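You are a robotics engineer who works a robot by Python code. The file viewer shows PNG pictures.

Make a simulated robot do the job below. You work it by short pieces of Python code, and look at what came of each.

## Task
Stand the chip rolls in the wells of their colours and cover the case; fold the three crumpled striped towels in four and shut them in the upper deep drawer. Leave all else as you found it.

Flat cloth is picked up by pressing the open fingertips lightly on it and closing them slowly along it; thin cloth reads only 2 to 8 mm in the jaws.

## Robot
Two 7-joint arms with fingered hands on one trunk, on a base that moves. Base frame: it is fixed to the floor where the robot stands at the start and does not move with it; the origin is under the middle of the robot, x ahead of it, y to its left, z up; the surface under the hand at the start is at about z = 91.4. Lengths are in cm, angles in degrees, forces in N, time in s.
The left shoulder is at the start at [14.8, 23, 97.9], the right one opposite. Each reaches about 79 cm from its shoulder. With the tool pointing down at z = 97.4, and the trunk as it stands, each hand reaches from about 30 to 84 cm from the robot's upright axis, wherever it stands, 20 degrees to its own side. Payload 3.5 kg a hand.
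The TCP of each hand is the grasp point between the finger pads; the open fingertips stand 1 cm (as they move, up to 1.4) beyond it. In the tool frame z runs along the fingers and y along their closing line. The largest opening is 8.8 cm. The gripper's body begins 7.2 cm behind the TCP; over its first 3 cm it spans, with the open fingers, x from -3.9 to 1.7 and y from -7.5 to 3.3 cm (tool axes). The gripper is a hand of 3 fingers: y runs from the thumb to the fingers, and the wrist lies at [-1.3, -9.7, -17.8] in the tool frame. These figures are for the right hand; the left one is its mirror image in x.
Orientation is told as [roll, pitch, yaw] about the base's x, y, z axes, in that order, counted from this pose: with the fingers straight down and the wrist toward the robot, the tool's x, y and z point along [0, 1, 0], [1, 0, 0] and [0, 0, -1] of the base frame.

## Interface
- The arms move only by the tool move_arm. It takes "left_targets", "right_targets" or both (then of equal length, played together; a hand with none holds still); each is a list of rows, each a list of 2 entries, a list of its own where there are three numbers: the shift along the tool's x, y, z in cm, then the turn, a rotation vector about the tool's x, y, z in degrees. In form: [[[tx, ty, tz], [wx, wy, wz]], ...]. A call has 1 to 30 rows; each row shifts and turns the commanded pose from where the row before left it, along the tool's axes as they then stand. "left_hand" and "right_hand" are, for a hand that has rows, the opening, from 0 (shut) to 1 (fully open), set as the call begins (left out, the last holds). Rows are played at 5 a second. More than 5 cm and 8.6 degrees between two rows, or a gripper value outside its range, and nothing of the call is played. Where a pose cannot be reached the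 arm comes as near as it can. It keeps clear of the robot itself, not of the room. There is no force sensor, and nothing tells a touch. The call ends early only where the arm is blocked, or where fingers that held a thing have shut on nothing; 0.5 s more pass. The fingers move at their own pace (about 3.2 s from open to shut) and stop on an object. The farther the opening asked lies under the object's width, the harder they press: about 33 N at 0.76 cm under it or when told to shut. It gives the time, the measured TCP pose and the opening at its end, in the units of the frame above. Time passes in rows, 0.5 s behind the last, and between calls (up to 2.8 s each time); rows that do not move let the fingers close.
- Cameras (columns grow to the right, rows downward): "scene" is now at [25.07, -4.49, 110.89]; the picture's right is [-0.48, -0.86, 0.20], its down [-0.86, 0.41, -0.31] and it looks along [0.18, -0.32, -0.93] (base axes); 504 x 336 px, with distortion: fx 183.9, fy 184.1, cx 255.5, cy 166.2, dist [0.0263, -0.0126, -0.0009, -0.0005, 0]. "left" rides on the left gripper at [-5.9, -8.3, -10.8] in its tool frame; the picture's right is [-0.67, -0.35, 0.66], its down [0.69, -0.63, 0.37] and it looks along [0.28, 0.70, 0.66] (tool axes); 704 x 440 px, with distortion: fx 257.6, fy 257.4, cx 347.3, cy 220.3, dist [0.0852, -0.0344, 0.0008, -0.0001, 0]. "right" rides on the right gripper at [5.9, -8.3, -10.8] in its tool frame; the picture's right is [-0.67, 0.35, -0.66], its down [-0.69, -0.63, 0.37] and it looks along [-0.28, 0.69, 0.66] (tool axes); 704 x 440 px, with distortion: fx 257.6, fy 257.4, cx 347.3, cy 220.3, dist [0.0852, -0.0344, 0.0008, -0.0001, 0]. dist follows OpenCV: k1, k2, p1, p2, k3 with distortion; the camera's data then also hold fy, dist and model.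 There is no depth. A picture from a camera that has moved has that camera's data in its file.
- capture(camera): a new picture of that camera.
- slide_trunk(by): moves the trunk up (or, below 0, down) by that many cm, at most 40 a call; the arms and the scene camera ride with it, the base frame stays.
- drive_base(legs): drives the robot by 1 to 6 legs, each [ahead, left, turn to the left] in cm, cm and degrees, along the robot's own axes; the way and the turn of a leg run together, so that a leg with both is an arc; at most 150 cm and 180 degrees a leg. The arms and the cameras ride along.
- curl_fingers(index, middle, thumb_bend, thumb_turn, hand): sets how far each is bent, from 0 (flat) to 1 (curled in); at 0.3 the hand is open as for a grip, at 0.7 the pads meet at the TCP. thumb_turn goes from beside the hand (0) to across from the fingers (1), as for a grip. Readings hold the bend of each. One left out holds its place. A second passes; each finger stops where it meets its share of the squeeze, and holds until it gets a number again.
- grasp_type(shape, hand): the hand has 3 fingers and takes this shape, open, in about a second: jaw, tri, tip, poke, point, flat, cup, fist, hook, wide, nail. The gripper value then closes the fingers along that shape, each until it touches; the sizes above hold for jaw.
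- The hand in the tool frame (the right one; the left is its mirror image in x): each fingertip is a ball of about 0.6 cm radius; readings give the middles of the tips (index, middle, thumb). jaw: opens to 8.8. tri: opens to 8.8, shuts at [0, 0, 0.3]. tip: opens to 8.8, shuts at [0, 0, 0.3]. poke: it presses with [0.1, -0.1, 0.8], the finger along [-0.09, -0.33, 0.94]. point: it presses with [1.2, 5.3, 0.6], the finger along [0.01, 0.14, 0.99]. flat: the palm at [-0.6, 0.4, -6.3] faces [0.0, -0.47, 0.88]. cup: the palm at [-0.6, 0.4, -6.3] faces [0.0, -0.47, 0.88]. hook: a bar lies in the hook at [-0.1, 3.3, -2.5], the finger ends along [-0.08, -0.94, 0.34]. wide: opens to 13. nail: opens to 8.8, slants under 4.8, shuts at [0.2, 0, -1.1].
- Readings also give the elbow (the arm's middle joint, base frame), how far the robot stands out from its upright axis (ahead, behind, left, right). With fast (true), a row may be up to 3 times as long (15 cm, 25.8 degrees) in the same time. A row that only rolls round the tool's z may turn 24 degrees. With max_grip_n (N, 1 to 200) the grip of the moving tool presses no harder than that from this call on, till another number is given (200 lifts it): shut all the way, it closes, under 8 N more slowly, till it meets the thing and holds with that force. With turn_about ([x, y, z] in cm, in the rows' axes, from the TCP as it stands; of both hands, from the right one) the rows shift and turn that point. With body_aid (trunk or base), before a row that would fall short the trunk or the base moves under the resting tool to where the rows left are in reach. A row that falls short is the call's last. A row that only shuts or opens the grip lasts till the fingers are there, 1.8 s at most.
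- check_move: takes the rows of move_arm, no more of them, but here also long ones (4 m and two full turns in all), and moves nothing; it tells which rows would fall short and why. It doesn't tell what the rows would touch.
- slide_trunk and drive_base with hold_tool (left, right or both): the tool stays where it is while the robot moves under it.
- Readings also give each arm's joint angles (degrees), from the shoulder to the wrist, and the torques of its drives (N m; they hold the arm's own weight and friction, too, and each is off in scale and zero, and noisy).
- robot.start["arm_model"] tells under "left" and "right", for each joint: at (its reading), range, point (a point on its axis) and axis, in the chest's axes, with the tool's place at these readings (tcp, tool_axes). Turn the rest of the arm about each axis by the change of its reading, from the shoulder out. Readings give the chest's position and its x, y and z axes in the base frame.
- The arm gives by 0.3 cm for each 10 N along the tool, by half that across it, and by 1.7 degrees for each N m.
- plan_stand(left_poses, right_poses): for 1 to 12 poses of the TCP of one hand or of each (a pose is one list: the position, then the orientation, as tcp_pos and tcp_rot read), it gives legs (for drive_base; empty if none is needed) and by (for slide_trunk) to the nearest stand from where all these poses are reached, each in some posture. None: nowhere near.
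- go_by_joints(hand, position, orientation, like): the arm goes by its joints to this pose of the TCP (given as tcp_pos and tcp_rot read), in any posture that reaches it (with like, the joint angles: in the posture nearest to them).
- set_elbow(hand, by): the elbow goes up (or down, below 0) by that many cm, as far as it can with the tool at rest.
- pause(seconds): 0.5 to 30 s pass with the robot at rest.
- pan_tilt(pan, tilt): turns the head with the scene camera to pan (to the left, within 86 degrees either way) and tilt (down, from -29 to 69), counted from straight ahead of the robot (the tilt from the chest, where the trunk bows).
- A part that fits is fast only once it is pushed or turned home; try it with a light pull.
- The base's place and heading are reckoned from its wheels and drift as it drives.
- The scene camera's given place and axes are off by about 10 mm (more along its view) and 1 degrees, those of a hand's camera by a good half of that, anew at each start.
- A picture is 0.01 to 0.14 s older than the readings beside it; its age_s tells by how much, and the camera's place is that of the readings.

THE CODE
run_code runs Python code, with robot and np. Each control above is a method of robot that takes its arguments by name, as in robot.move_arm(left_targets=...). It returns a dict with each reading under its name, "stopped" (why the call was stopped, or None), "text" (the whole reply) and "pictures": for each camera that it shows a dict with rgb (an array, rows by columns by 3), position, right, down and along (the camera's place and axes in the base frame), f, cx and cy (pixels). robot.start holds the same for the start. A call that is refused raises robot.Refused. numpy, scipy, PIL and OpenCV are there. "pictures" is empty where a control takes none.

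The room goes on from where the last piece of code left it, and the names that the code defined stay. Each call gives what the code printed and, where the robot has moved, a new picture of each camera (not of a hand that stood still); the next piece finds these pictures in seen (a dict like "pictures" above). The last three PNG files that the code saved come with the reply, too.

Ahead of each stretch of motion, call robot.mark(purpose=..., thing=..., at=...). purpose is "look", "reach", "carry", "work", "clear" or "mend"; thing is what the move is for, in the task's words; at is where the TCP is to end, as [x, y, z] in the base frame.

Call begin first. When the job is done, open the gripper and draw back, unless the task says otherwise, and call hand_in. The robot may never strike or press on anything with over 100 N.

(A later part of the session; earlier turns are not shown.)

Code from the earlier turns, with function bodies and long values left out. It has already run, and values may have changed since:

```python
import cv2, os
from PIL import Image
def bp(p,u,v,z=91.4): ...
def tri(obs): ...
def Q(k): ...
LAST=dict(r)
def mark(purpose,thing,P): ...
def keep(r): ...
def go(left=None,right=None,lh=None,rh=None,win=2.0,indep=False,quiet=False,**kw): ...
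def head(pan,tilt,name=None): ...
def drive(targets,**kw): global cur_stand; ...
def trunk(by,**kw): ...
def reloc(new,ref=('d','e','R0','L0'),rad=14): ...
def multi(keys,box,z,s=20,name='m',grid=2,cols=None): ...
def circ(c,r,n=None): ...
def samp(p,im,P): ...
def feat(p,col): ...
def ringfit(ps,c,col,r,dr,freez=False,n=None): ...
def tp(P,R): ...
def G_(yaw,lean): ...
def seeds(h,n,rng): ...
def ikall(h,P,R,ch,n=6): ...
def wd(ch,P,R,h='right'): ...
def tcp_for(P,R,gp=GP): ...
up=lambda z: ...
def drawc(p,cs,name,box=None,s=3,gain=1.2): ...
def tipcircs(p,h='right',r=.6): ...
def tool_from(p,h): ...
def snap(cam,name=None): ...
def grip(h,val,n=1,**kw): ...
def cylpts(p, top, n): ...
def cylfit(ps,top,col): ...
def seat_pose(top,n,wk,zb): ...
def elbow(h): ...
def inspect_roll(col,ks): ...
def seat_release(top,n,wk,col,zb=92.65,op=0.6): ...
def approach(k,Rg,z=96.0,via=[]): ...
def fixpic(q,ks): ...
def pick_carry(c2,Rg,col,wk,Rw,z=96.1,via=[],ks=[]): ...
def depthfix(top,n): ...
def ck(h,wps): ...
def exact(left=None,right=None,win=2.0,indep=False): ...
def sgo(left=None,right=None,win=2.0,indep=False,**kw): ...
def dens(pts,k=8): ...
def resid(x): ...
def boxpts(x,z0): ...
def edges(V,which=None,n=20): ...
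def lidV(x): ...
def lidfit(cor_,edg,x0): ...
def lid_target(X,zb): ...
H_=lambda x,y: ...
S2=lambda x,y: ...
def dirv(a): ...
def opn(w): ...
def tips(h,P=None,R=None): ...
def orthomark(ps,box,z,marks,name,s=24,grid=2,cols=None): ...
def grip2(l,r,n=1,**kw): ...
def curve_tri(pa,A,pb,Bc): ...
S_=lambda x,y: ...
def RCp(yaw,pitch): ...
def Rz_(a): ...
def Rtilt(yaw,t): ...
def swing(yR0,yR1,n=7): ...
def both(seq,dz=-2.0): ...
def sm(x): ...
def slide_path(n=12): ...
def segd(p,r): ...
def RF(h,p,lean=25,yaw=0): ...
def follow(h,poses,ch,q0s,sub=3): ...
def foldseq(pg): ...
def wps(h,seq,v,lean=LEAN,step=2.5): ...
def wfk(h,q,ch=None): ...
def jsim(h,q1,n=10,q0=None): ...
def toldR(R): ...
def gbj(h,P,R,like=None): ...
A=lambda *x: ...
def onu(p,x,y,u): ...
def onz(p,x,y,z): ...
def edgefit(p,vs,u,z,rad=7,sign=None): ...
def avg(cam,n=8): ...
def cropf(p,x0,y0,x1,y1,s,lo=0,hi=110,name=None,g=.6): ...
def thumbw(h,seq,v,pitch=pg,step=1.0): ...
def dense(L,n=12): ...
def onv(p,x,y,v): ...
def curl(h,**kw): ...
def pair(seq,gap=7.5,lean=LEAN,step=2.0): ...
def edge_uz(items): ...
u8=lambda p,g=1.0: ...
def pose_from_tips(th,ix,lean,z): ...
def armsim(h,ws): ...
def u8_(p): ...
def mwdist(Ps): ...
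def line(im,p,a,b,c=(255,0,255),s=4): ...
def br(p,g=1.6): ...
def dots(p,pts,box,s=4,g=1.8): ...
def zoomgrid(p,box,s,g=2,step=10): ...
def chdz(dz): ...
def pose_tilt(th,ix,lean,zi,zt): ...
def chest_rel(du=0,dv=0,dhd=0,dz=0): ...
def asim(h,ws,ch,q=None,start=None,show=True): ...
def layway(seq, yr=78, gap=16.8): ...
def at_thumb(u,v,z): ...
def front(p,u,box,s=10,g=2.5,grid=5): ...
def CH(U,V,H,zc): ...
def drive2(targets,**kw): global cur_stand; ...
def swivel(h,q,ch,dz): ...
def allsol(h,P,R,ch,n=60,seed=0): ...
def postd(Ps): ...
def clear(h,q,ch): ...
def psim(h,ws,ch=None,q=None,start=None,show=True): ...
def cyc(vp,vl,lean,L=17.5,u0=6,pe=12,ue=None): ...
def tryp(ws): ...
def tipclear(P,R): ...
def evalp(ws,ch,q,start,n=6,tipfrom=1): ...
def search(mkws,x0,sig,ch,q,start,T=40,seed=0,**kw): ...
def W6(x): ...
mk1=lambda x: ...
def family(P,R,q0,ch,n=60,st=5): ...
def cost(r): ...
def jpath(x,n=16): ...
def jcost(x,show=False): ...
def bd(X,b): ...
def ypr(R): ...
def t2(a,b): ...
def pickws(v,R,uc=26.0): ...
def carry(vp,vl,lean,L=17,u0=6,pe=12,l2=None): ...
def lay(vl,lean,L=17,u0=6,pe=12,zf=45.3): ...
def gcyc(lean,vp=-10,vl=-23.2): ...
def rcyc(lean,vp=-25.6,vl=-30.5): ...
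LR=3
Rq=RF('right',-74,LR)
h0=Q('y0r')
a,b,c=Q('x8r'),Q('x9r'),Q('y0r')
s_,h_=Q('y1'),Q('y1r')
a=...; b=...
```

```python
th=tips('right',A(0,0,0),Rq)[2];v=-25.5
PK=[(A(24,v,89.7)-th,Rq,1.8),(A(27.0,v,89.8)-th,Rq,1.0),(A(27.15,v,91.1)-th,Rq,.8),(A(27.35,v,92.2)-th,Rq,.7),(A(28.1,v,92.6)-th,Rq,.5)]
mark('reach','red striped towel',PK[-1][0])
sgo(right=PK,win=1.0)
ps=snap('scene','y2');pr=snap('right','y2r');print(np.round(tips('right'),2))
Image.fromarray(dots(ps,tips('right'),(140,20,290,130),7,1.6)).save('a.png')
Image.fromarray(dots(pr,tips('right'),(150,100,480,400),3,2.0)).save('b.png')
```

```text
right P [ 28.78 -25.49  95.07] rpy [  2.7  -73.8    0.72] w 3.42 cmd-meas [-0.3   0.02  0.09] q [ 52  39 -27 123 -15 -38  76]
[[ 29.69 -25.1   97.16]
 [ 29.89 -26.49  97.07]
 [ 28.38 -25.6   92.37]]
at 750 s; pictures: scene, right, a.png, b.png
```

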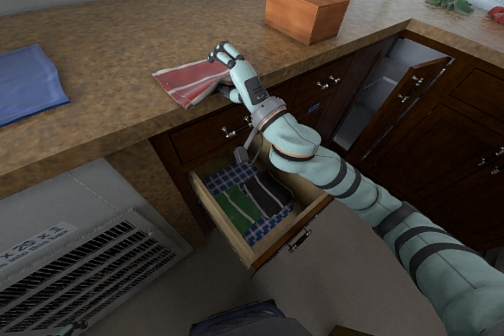

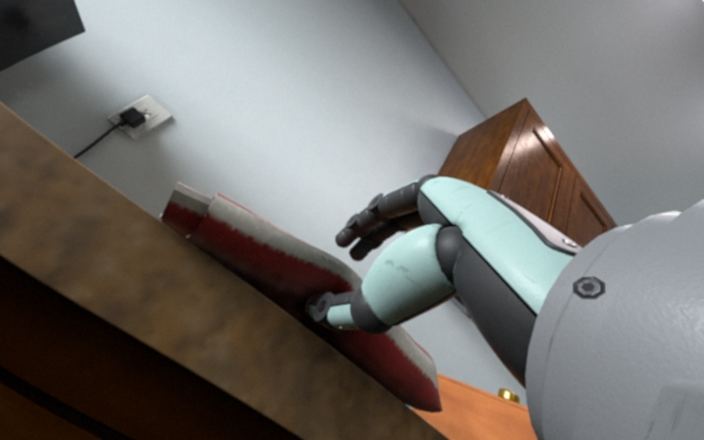

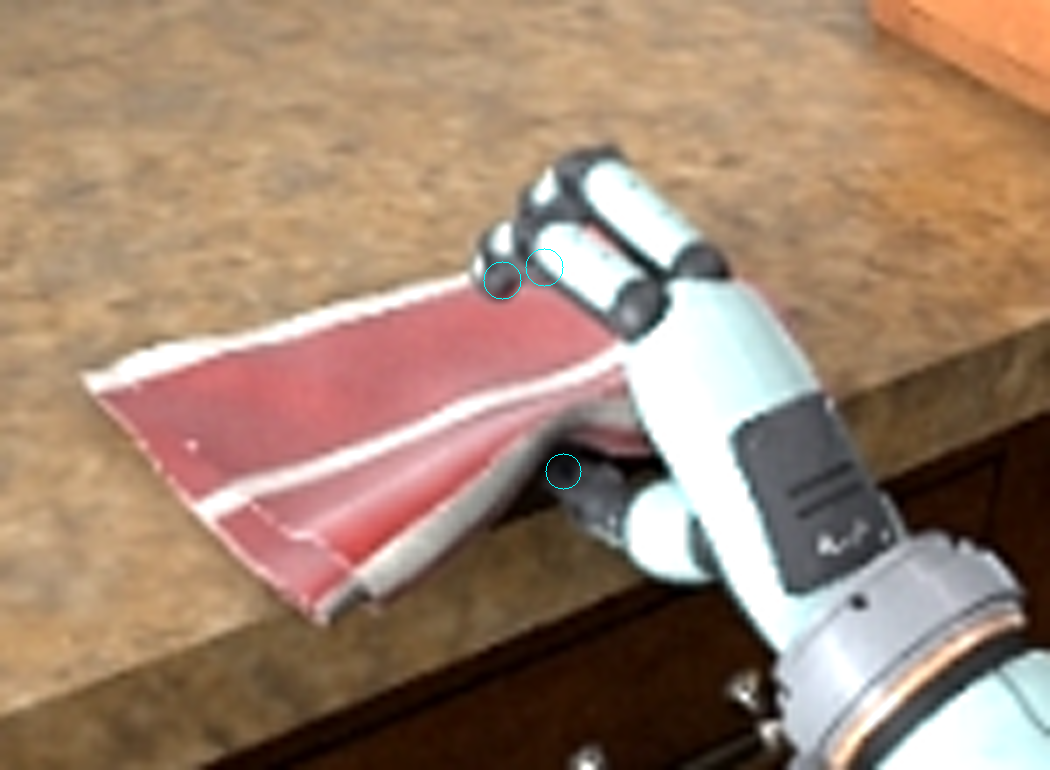

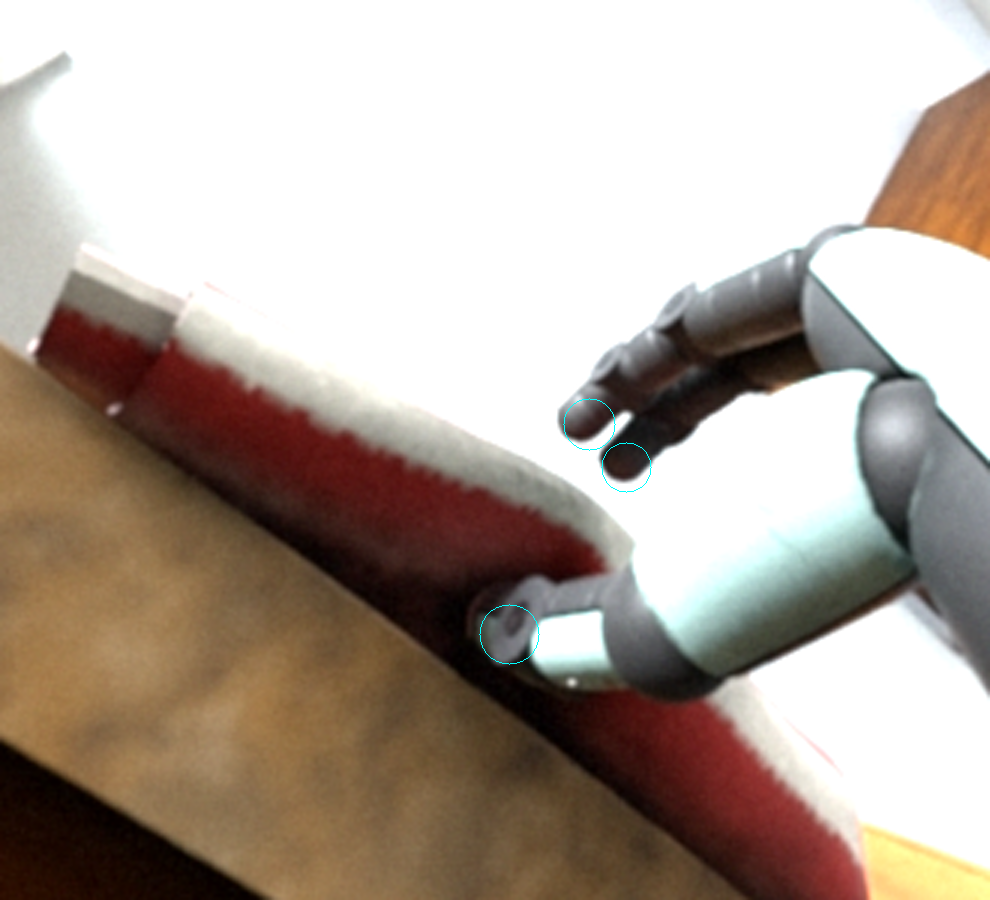

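```python
R2=RF('right',-48,LR);T_=A(28.15,v,92.65)
tho=np.array(LAST['right_fingertips'][2]);thc=A(0,-.95,.4)
w1=[(T_-R2@tho,R2,.6)];w2=[(T_+A(.1,0,.15)-R2@thc,R2,.24)]
psim('right',w1+w2)
sgo(right=w1,win=1.0,quiet=True);print(np.round(tips('right'),2))
go(right=w2,rh=0,max_grip_n=14,win=1.0);grip('right',0)
ps=snap('scene','y3');pr=snap('right','y3r');print(np.round(tips('right'),2))
Image.fromarray(dots(ps,tips('right'),(140,20,290,130),7,1.6)).save('a.png')
Image.fromarray(dots(pr,tips('right'),(150,100,480,400),3,2.0)).save('b.png')
```

```text
[ 29.6 -25.5  94.8] [ 70  51 -34 123  33 -65  74] el [ -9. -46.  88.] 0.0 [(6.0, 'back', 'slab'), (9.3, 'collar', 'slab')]
[ 28.6 -25.5  93.8] [ 68  52 -34 125  32 -65  75] el [-10. -46.  87.] 0.0 [(6.2, 'back', 'slab'), (10.2, 'collar', 'slab')]
[[ 31.78 -25.    96.26]
 [ 31.92 -26.39  96.11]
 [ 28.48 -25.51  92.55]]
right P [ 28.88 -25.52  93.65] rpy [  2.8  -47.6    0.32] w 0.0 cmd-meas [-0.29 -0.    0.12] q [ 68  52 -34 125  33 -66  75]
right w 0.0 [[0.66, 0.47, 0.35], [-0.61, 0.32, 0.63], [0.17, -0.68, 0.46]] t 753.9
[[ 29.38 -24.93  93.73]
 [ 29.53 -26.18  93.39]
 [ 28.7  -25.41  92.79]]
at 754 s; pictures: scene, right, a.png, b.png
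```

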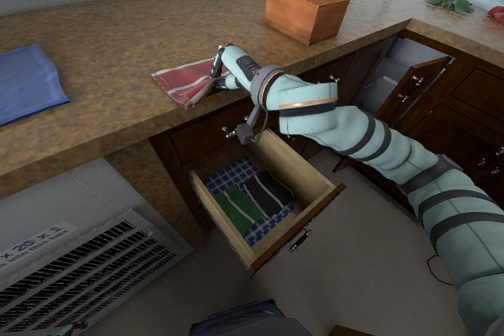

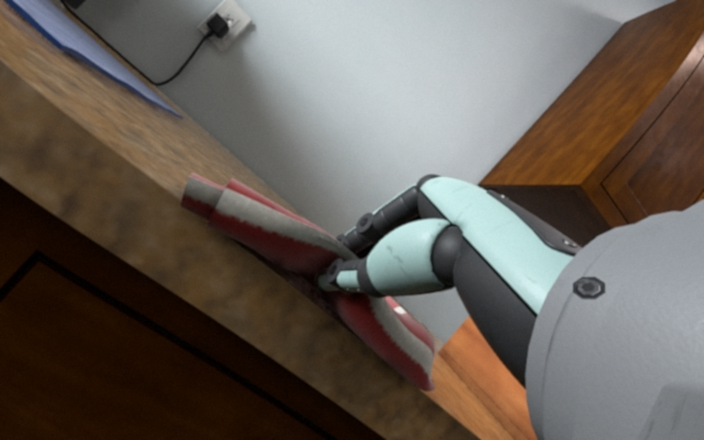

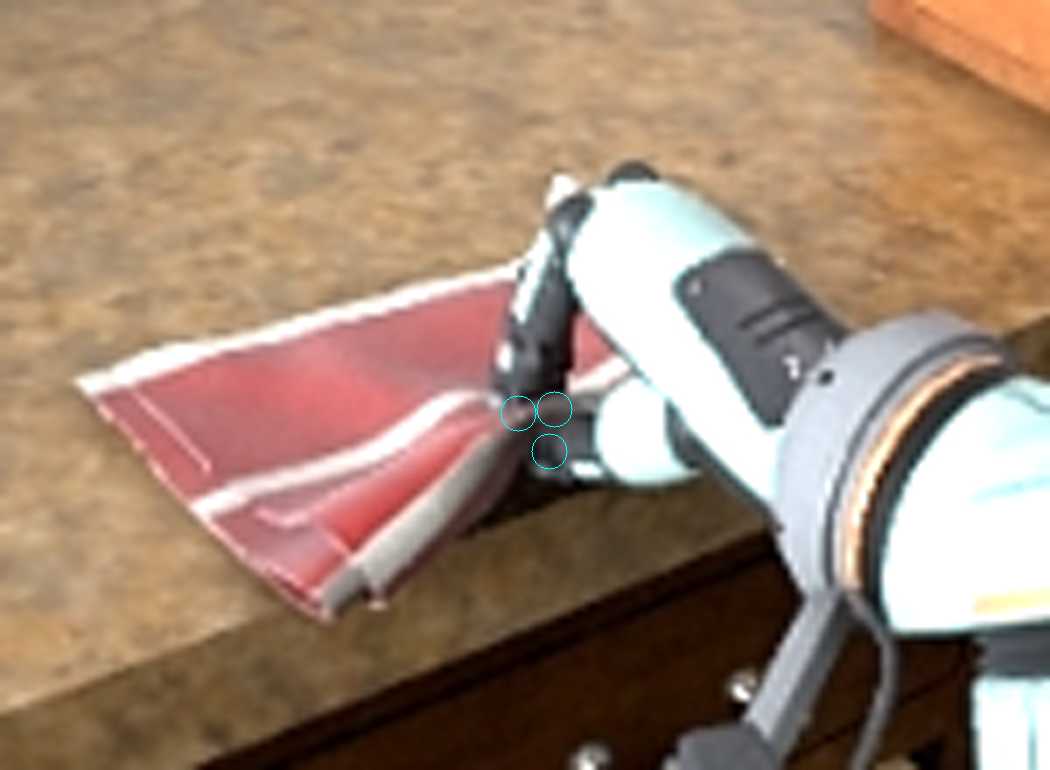

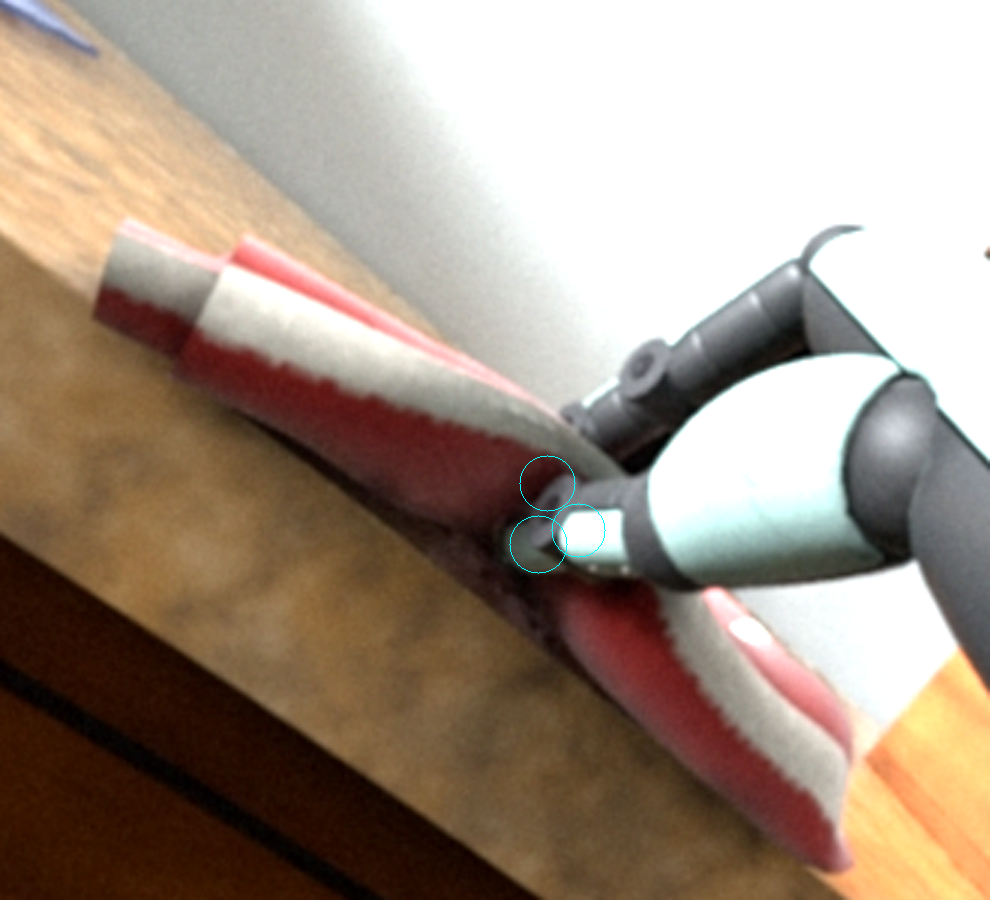

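```python
mark('carry','red striped towel',A(24,-32,50))
ws=[(A(26.5,v,97.5),RF('right',-46,LR),.9),(A(24,v,101.5),RF('right',-40,LR),.9)]
q,W,Cm=psim('right',ws)
sgo(right=ws,win=1.5)
print(np.round(elbow('right'),1),LAST['right_fingertips'])
ps=snap('scene','y4');pr=snap('right','y4r')
Image.fromarray(zoomgrid(ps,(130,0,330,140),5,1.6,20)).save('a.png')
Image.fromarray(cv2.resize(br(pr,1.8)['rgb'],None,fx=1.6,fy=1.6,interpolation=cv2.INTER_CUBIC)).save('b.png')
```

```text
[ 26.5 -25.5  97.5] [ 73  56 -31 129  44 -73  77] el [-10. -47.  90.] 0.01 [(6.5, 'back', 'slab'), (10.5, 'collar', 'slab')]
[ 24.  -25.5 101.5] [ 82  61 -29 130  63 -82  80] el [-10. -48.  95.] 0.02 [(11.1, 'back', 'slab'), (12.7, 'up', 'post')]
right P [ 24.33 -25.5  101.46] rpy [  3.2  -39.8    0.12] w 0.0 cmd-meas [-0.33 -0.    0.04] q [ 82  61 -29 130  64 -83  80]
[ -9.1 -48.2  95.1] [[0.62, 0.47, 0.41], [-0.61, 0.32, 0.63], [0.21, -0.86, 0.44]]
at 758 s; pictures: scene, right, a.png, b.png
```

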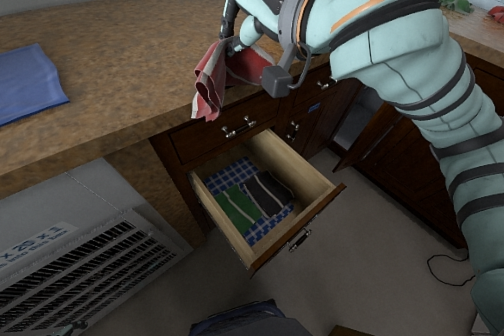

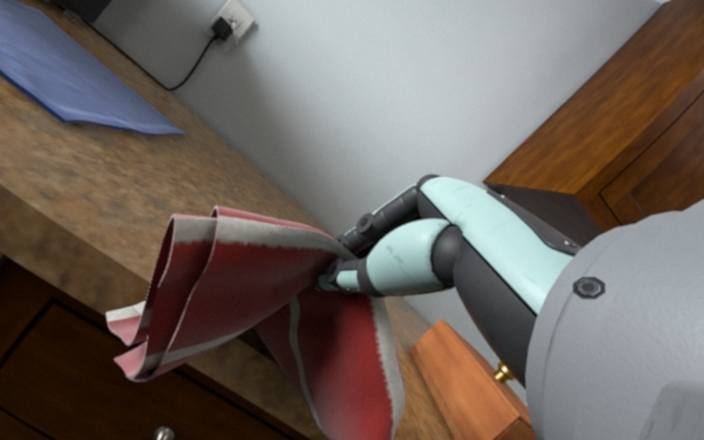

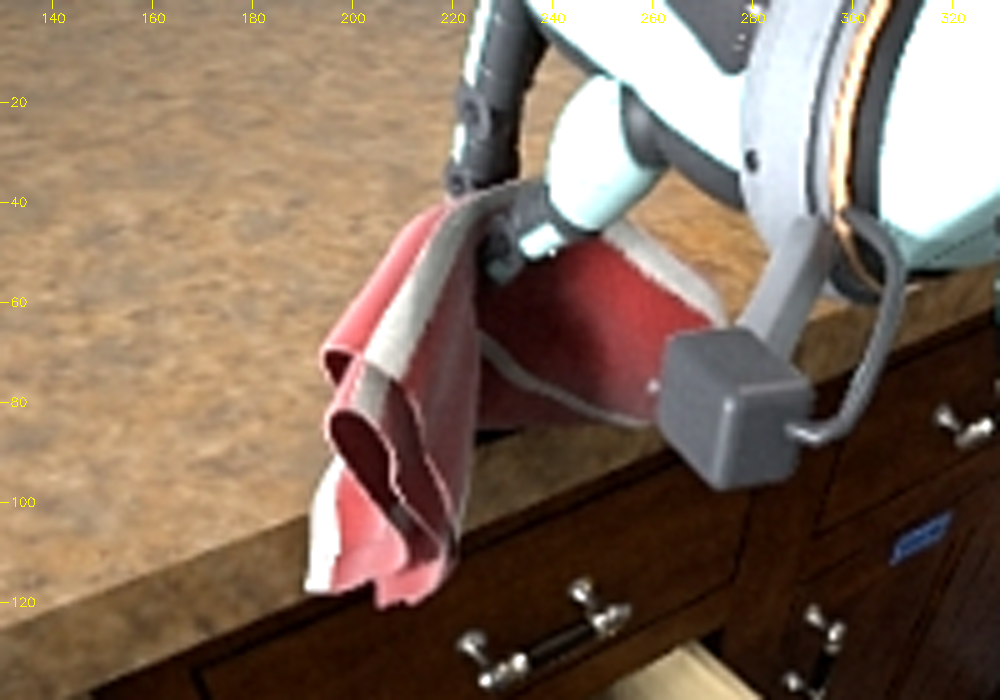

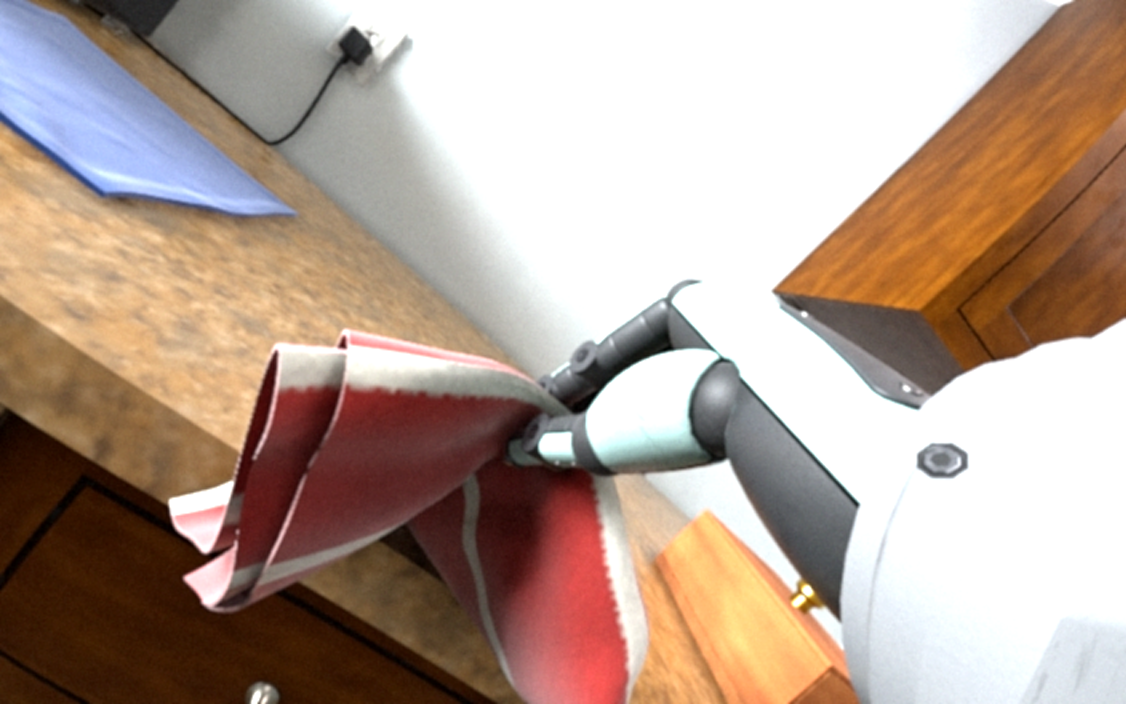

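```python
vl=-32
ws=[(A(20.5,-26,104.5),RF('right',-33,LR),.9),(A(15.5,-28,100),RF('right',-23,LR),1.3),(A(13.5,vl,85),RF('right',-7,LR),1.8),(A(13,vl,68),RF('right',6,LR),1.8)]
q,W,Cm=psim('right',ws)
if W<.1 and Cm>2:
    sgo(right=ws,win=2.5)
    print(np.round(elbow('right'),1),LAST['right_fingertips'])
    ps=snap('scene','y5');pr=snap('right','y5r')
    Image.fromarray(zoomgrid(ps,(170,110,350,290),5,1.8,10)).save('a.png')
    Image.fromarray(zoomgrid(pr,(0,60,520,440),2.5,2.0,20) if False else cv2.resize(br(pr,2.0)['rgb'],None,fx=2,fy=2,interpolation=cv2.INTER_CUBIC)).save('b.png')
```

```text
[ 20.5 -26.  104.5] [ 90  68 -27 130  83 -90  82] el [-11. -49. 100.] 0.01 [(12.9, 'up', 'post'), (15.7, 'back', 'slab')]
[ 15.5 -28.  100. ] [ 83  78 -23 135  95 -88  81] el [-16. -51. 100.] 0.02 [(12.6, 'up', 'post'), (18.9, 'back', 'slab')]
[ 13.5 -32.   85. ] [ 61  79 -27 134  88 -81  69] el [-21. -51.  95.] 0.0 [(11.6, 'up', 'post'), (12.3, 'back', 'slab')]
[ 13. -32.  68.] [ 51  65 -40 123  72 -79  63] el [-20. -49.  86.] 0.0 [(10.6, 'collar', 'front'), (10.7, 'cam', 'front')]
right P [ 13.23 -32.06  67.92] rpy [2.9  6.3  0.22] w 0.0 cmd-meas [-0.23  0.06  0.08] q [ 52  66 -42 123  72 -78  63]
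[-19.1 -49.2  86.8] [[0.69, 0.39, 0.39], [-0.56, 0.36, 0.56], [0.21, -0.86, 0.44]]
at 765 s; pictures: scene, right, a.png, b.png
```

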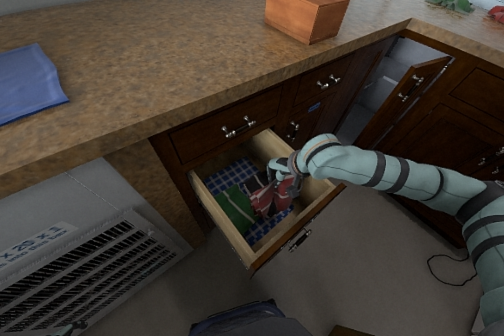

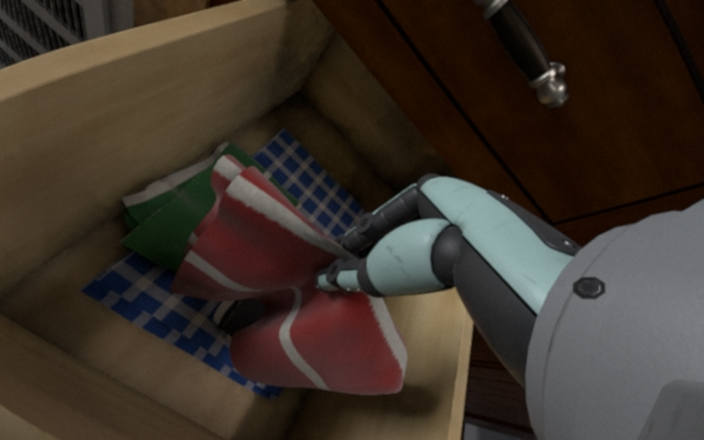

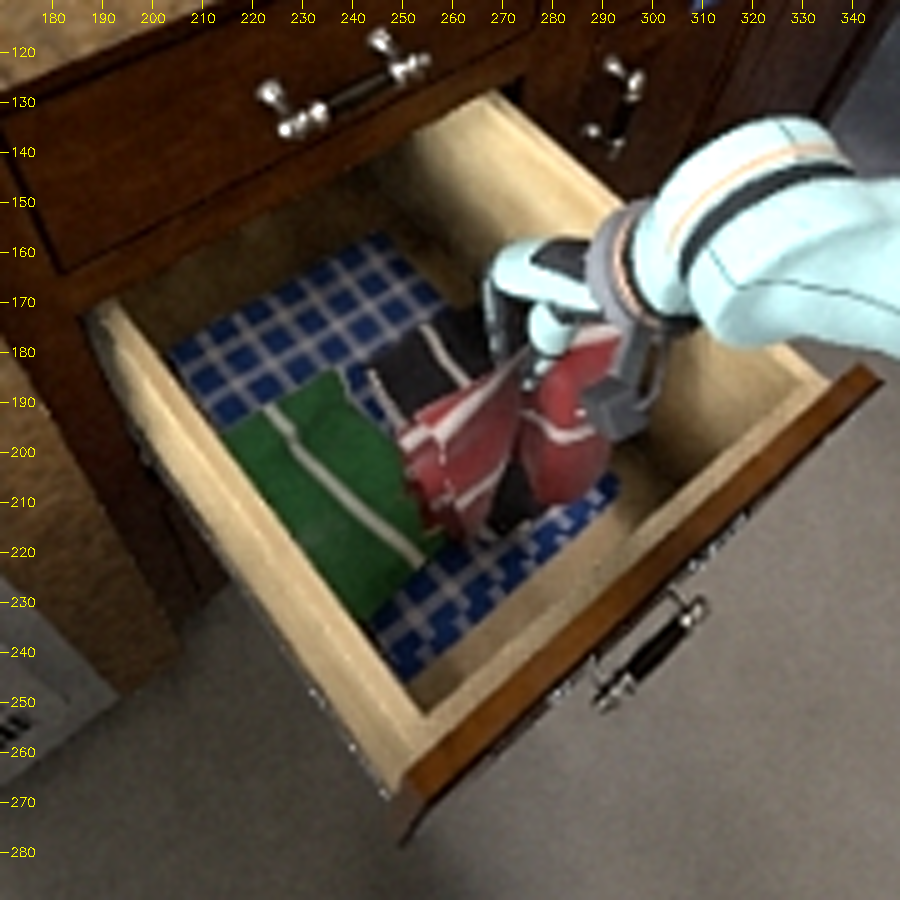

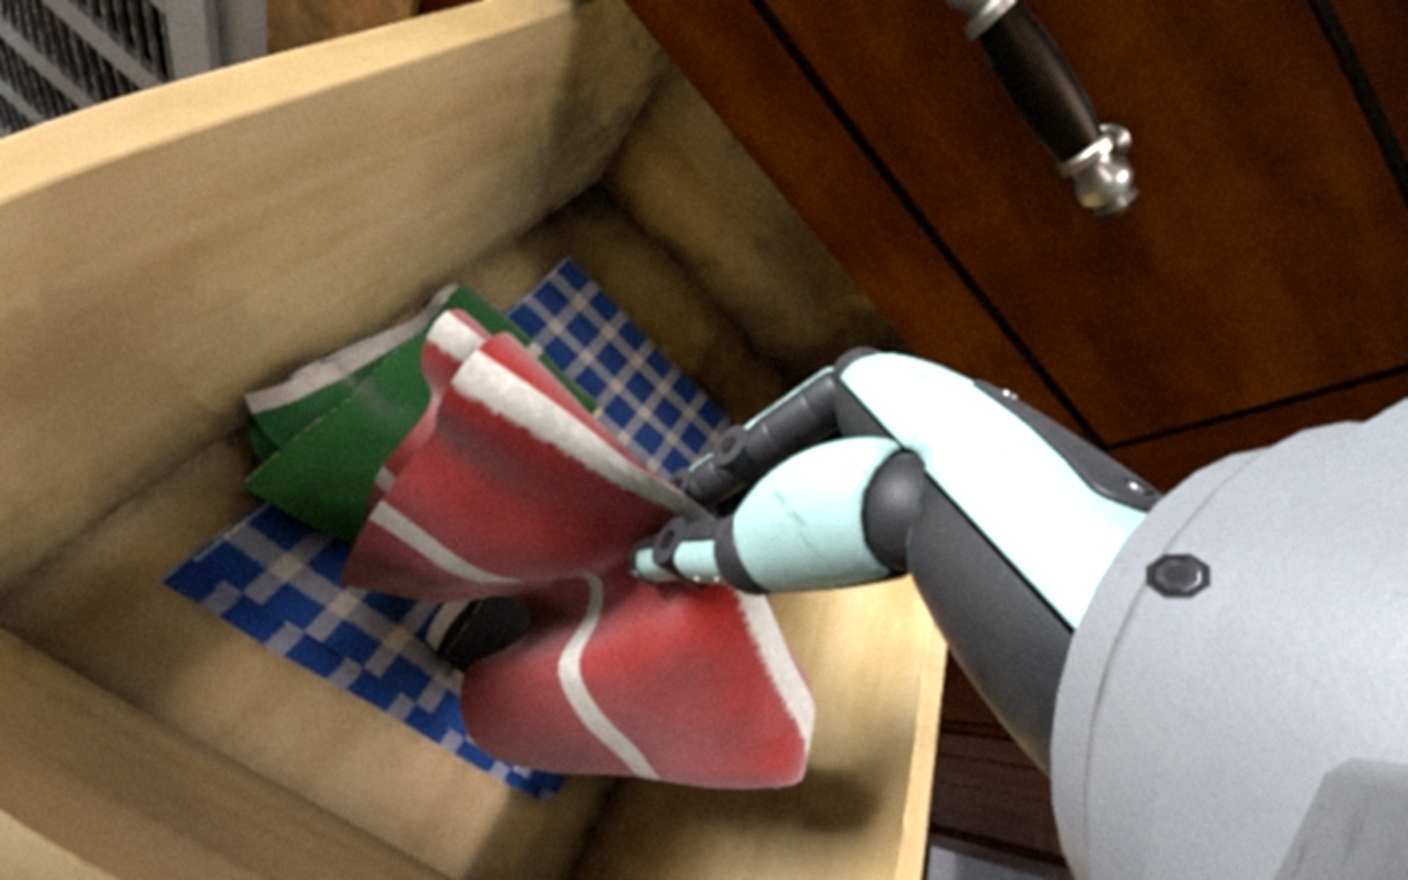

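```python
s_,h_=Q('y5'),Q('y5r');c=Q('y0r')
print('left lobe',t2((263,218),(172,291)),'right lobe',t2((282,210),(240,367)),'left top',t2((250,198),(213,168)),'right stripe',t2((290,194),(326,388)))
for n,a,b in(('2nd corner',(152,355),(123,198)),('top corner',(151,413),(123,243)),('low',(152,371),(123,214)),('kink',(191,321),(160,180)),('band in',(156,364),(127,207)),('crease left',(258,253),(228,143))):
    X,e=tri([(c,*a),(h_,*b)]);print(n,np.round(X,1),np.round(e,2))
Image.fromarray(zoomgrid(h_,(110,130,250,280),7,2.8,10)).save('a.png')
```

```text
left lobe (array([  9.13, -25.74,  57.79]), 0.11) right lobe (array([  7.81, -33.89,  54.55]), 0.24) left top (array([ 13.43, -23.26,  67.84]), 0.28) right stripe (array([  6.35, -28.78,  76.59]), 0.39)
2nd corner [ 14.3 -16.2  49.6] [0.02 0.02]
top corner [ 11.3 -19.   48.2] [0.12 0.12]
low [ 13.8 -16.5  46.7] [0.12 0.12]
kink [ 17.6 -17.   50.5] [0.03 0.03]
band in [ 14.  -16.8  48.9] [0.05 0.05]
crease left [ 30.8 -16.1  44.4] [0.12 0.12]
at 765 s; pictures: a.png
```

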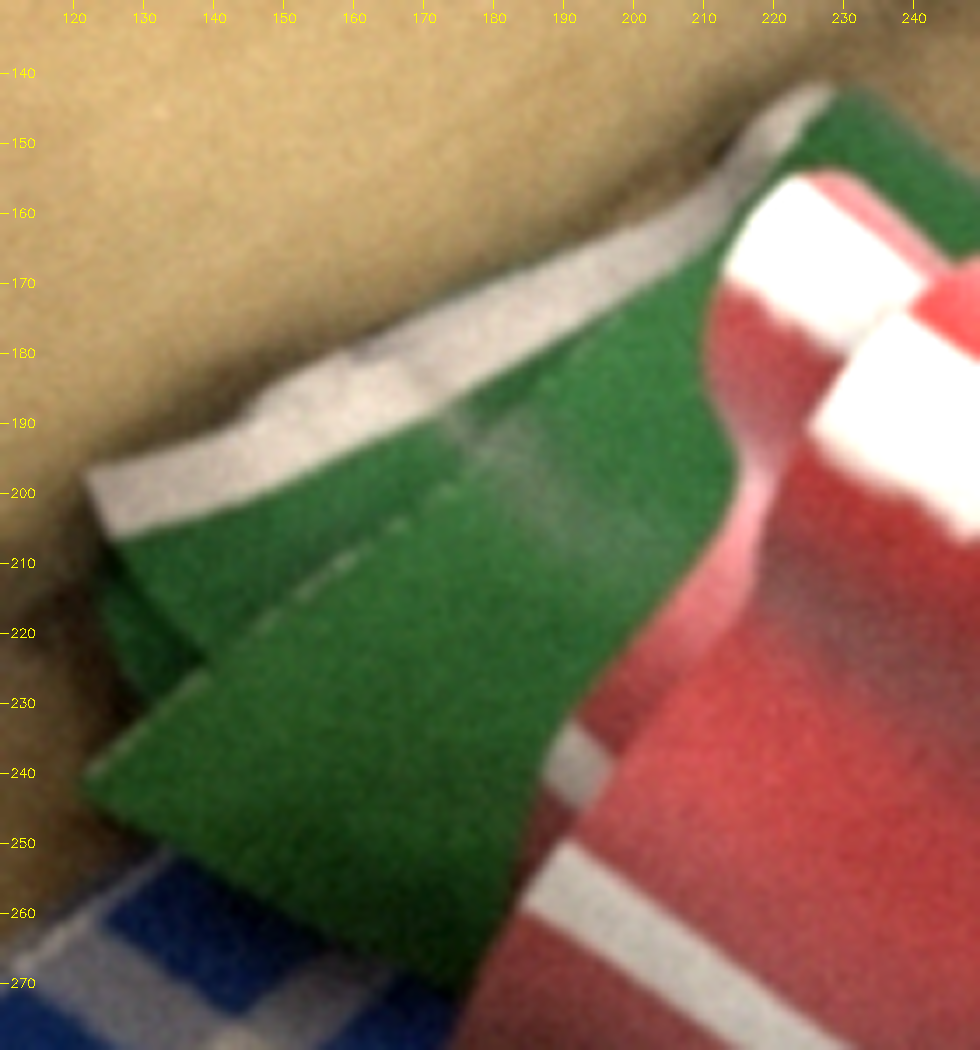

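```python
pa=avg('right',12)
Image.fromarray(zoomgrid(pa,(112,165,190,255),12,3.4,5)).save('a.png')
Image.fromarray(zoomgrid(Q('y0r'),(140,300,230,425),9,3.4,5)).save('b.png')
print(tri([(Q('x8r'),83,435),(Q('y0r'),171,341)]),tri([(h_,145,188),(Q('y0r'),171,341)]))
for xy in((126,222),(131,229),(135,222),(124,212)):print(xy,[np.round(bp(h_,*xy,z),1).tolist() for z in(45.3,47.5)])
```

```text
(array([ 15.71, -16.69,  49.91]), [0.024399894533052222, 0.02439989453305565]) (array([ 14.89, -17.87,  53.92]), [0.04945844675253994, 0.04945844675253288])
(126, 222) [[13.7, -17.0, 45.3], [13.2, -17.6, 47.5]]
(131, 229) [[13.4, -17.9, 45.3], [12.9, -18.4, 47.5]]
(135, 222) [[14.2, -17.5, 45.3], [13.7, -18.1, 47.5]]
(124, 212) [[14.4, -16.1, 45.3], [13.8, -16.7, 47.5]]
at 770 s; pictures: a.png, b.png
```

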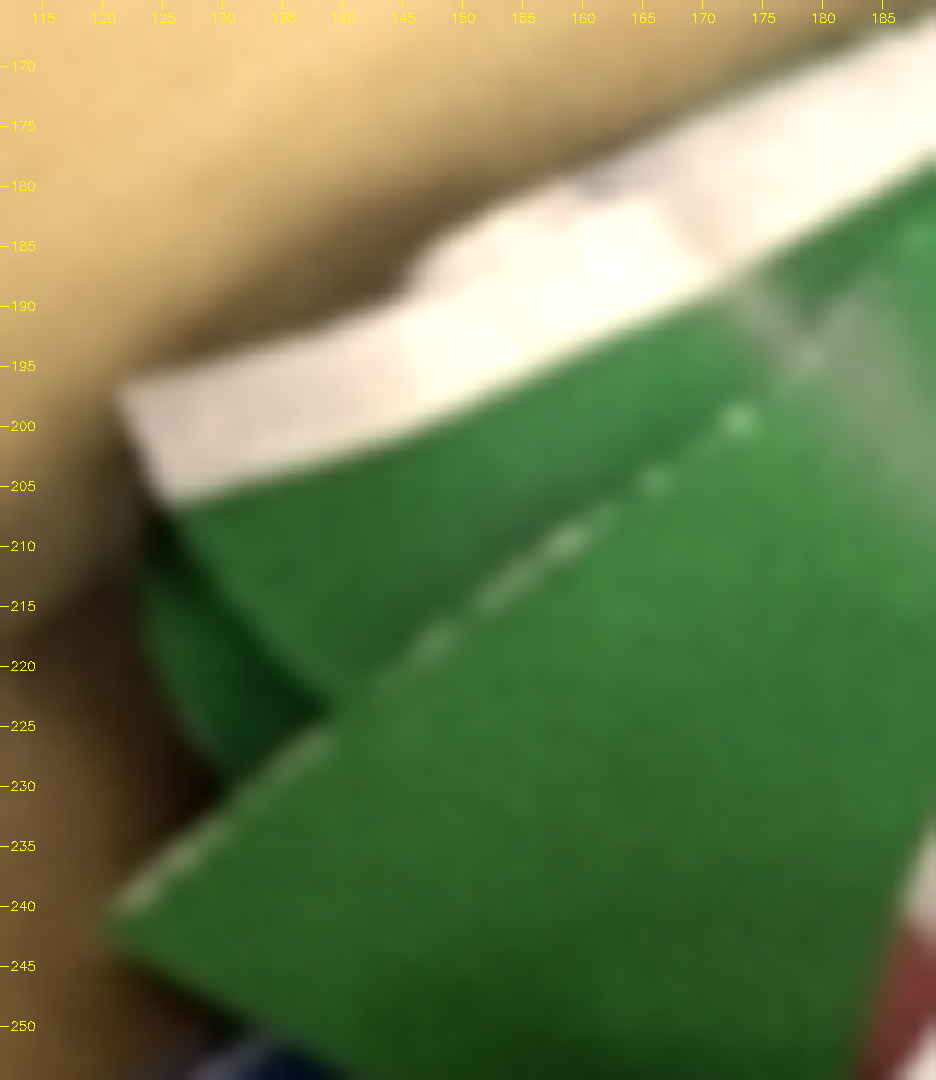

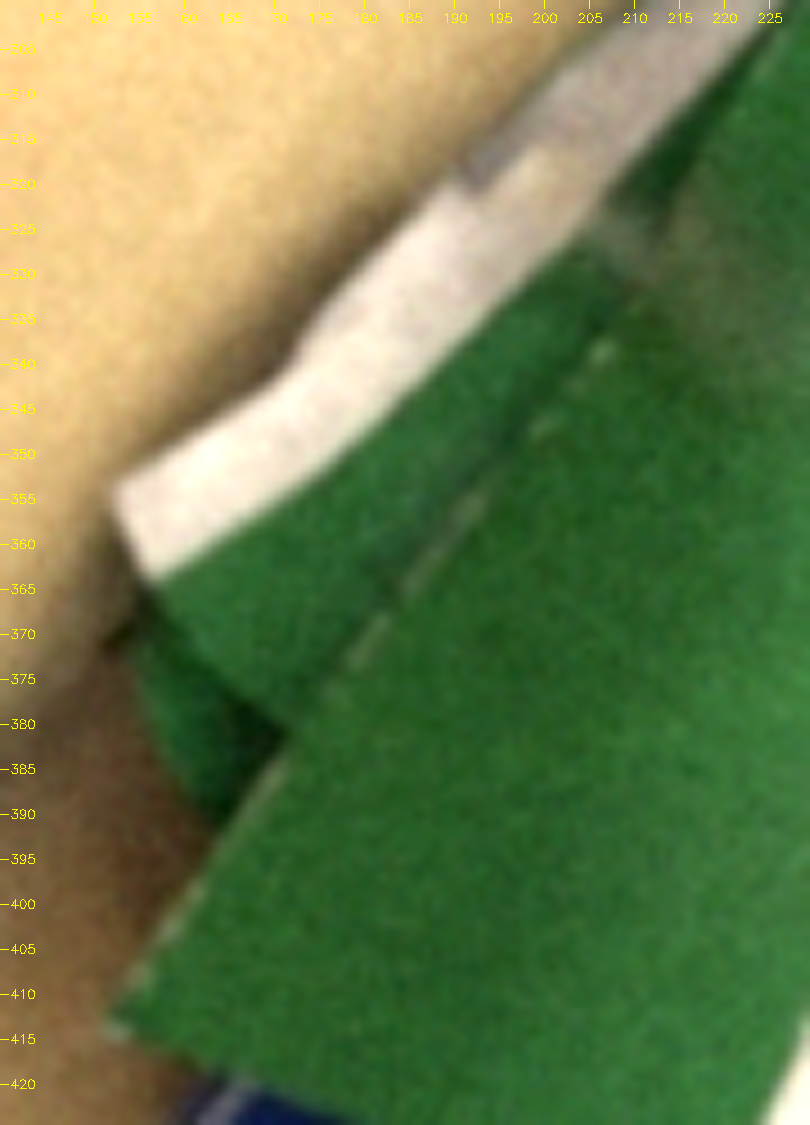

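```python
vp=-29
PARK=[(A(14,-31,86),RF('right',-10,LR),2.5),(A(17,-29.5,102),RF('right',-30,LR),2.2),(A(24,vp,107.5),RF('right',-42,LR),1.8),(A(35,vp,107),RF('right',-55,LR),1.6),
      (A(35,vp,103.5),RF('right',-60,LR),1.0),(A(31.5,vp,99.5),RF('right',-68,LR),1.0),(A(27.6,vp,95),RF('right',-74,LR),.9),(A(26.6,vp,92.9),RF('right',-74,LR),.7)]
q,W,Cm=psim('right',PARK)
# liner height from close hand pictures
a,b=Q('x8r'),Q('x9r')
print('liner far-left corner',tri([(a,368,130),(b,347,143),(Q('y0r'),308,224),(h_,283,129)]))
print('near-left',tri([(Q('w7r'),12.5,203),(h_,82,290),(Q('x7r'),256,376)]))
```

```text
[ 14. -31.  86.] [ 63  79 -28 136  85 -80  72] el [-20. -51.  95.] 0.0 [(10.6, 'back', 'hndl'), (11.7, 'up', 'post')]
[ 17.  -29.5 102. ] [ 79  78 -20 134  88 -81  76] el [-17. -51. 100.] 0.0 [(11.8, 'up', 'post'), (12.7, 'back', 'slab')]
[ 24.  -29.  107.5] [ 86  66 -23 123  72 -79  72] el [-11. -49.  98.] 0.02 [(12.5, 'up', 'post'), (19.7, 'back', 'slab')]
[ 35. -29. 107.] [ 84  48 -27 106  43 -58  60] el [ -4. -45.  93.] 0.0 [(12.9, 'up', 'post'), (20.1, 'back', 'slab')]
[ 35.  -29.  103.5] [ 76  45 -26 108  30 -51  60] el [ -5. -44.  88.] 0.01 [(10.4, 'cam', 'slab'), (10.7, 'collar', 'slab')]
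[ 31.5 -29.   99.5] [ 61  41 -21 117  12 -42  61] el [-10. -43.  82.] 0.03 [(8.7, 'collar', 'slab'), (8.8, 'back', 'slab')]
[ 27.6 -29.   95. ] [ 46  36 -17 122  -4 -30  59] el [-15. -40.  76.] 0.03 [(6.9, 'back', 'slab'), (10.0, 'collar', 'slab')]
[ 26.6 -29.   92.9] [ 41  34 -16 123  -8 -26  59] el [-17. -39.  74.] 0.0 [(6.7, 'back', 'slab'), (9.8, 'fore', 'front')]
liner far-left corner (array([ 38.37, -19.93,  47.21]), [0.0802198793923376, 0.1041505278697641, 0.16587092812374873, 0.17705826067730127])
near-left (array([  6.69, -19.78,  45.84]), [0.048294231278110805, 0.07591348326705574, 0.052545831275246174])
at 770 s; pictures: none, as the robot has not moved
```

```python
mark('mend','red striped towel, set aside to re-lay the green one',PARK[-1][0])
sgo(right=PARK[:4],win=2.5,quiet=True);pm=snap('right','z0r');pms=snap('scene','z0')
sgo(right=PARK[4:],win=1.5)
ps=snap('scene','z1');pr=snap('right','z1r')
Image.fromarray(zoomgrid(ps,(150,10,310,130),6,1.6,10)).save('a.png')
Image.fromarray(cv2.resize(br(pr,1.8)['rgb'],None,fx=1.6,fy=1.6,interpolation=cv2.INTER_CUBIC)).save('b.png')
```

```text
right P [ 26.87 -28.94  92.9 ] rpy [  3.   -73.8    0.32] w 0.0 cmd-meas [-0.27 -0.06 -0.  ] q [ 41  34 -16 123  -6 -27  57]
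at 781 s; pictures: scene, right, a.png, b.png
```

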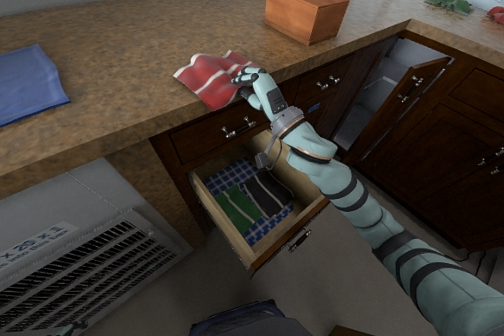

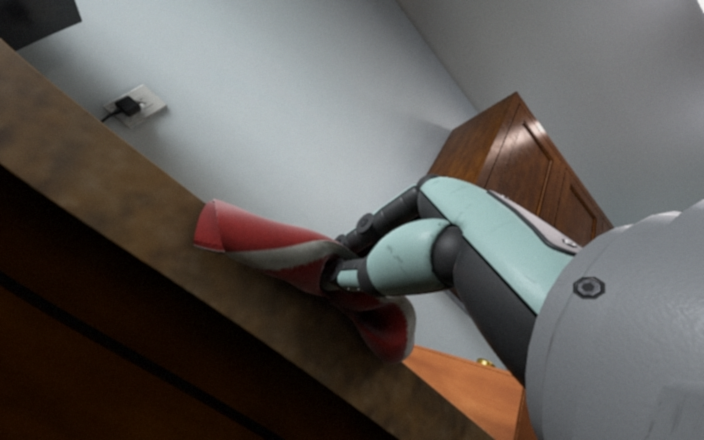

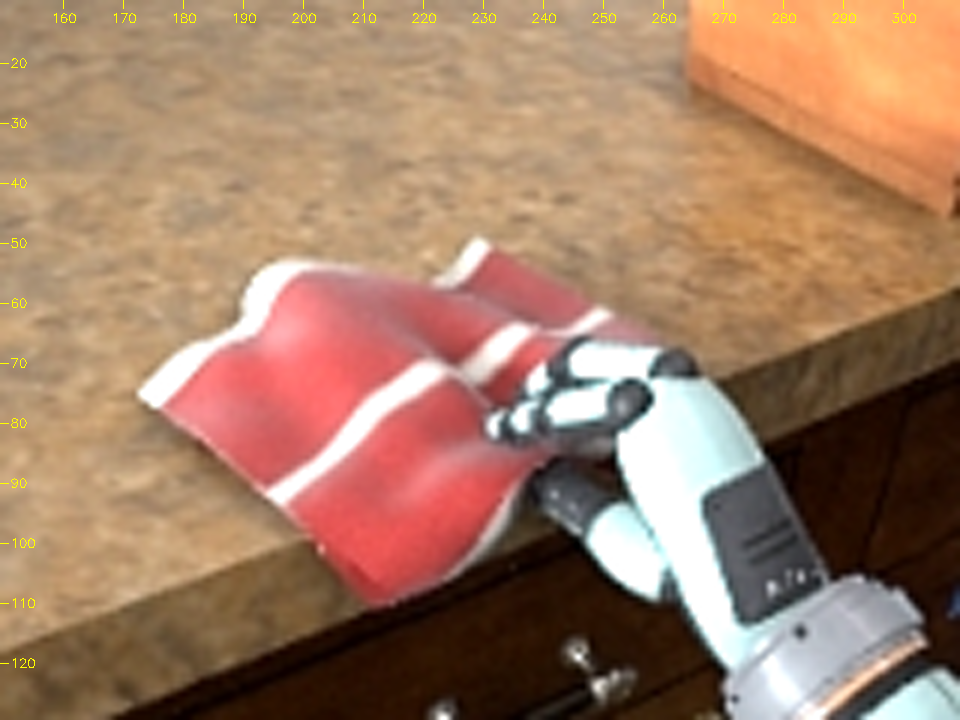

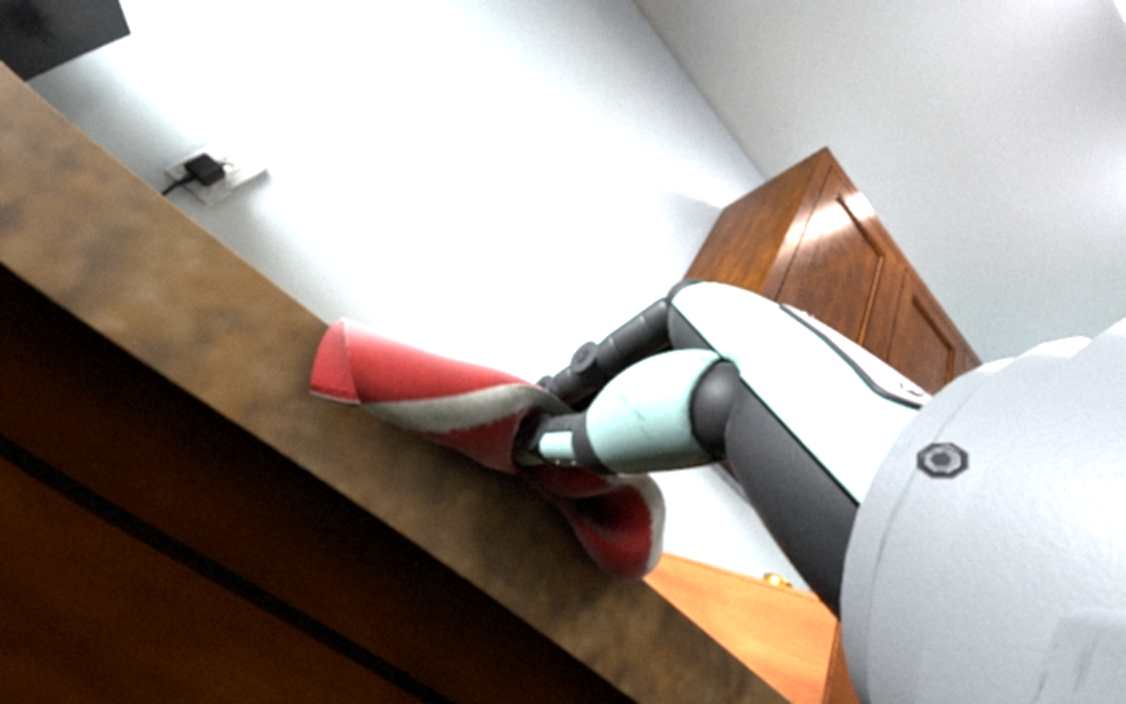

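```python
go(right=[(A(27.3,vp,93.3),Rq,.4)],win=1.0,quiet=True)
mark('clear','red striped towel',A(22,vp,90.5))
go(right=[(A(27.0,vp,91.9),Rq,.22)],rh=opn(4.4),win=1.0,quiet=True)
go(right=[(A(26.2,vp,91.0),Rq,.6),(A(21.5,vp,90.6),Rq,1.2)],win=1.0)
ps=snap('scene','z2');pr=snap('right','z2r')
Image.fromarray(zoomgrid(ps,(150,10,310,130),6,1.6,10)).save('a.png')
Image.fromarray(cv2.resize(br(pr,1.8)['rgb'],None,fx=1.6,fy=1.6,interpolation=cv2.INTER_CUBIC)).save('b.png')
```

```text
right P [ 21.78 -28.99  90.51] rpy [  3.   -73.6    0.22] w 4.39 cmd-meas [-0.28 -0.01  0.09] q [ 30  35 -13 131  -8 -24  56]
at 786 s; pictures: scene, right, a.png, b.png
```

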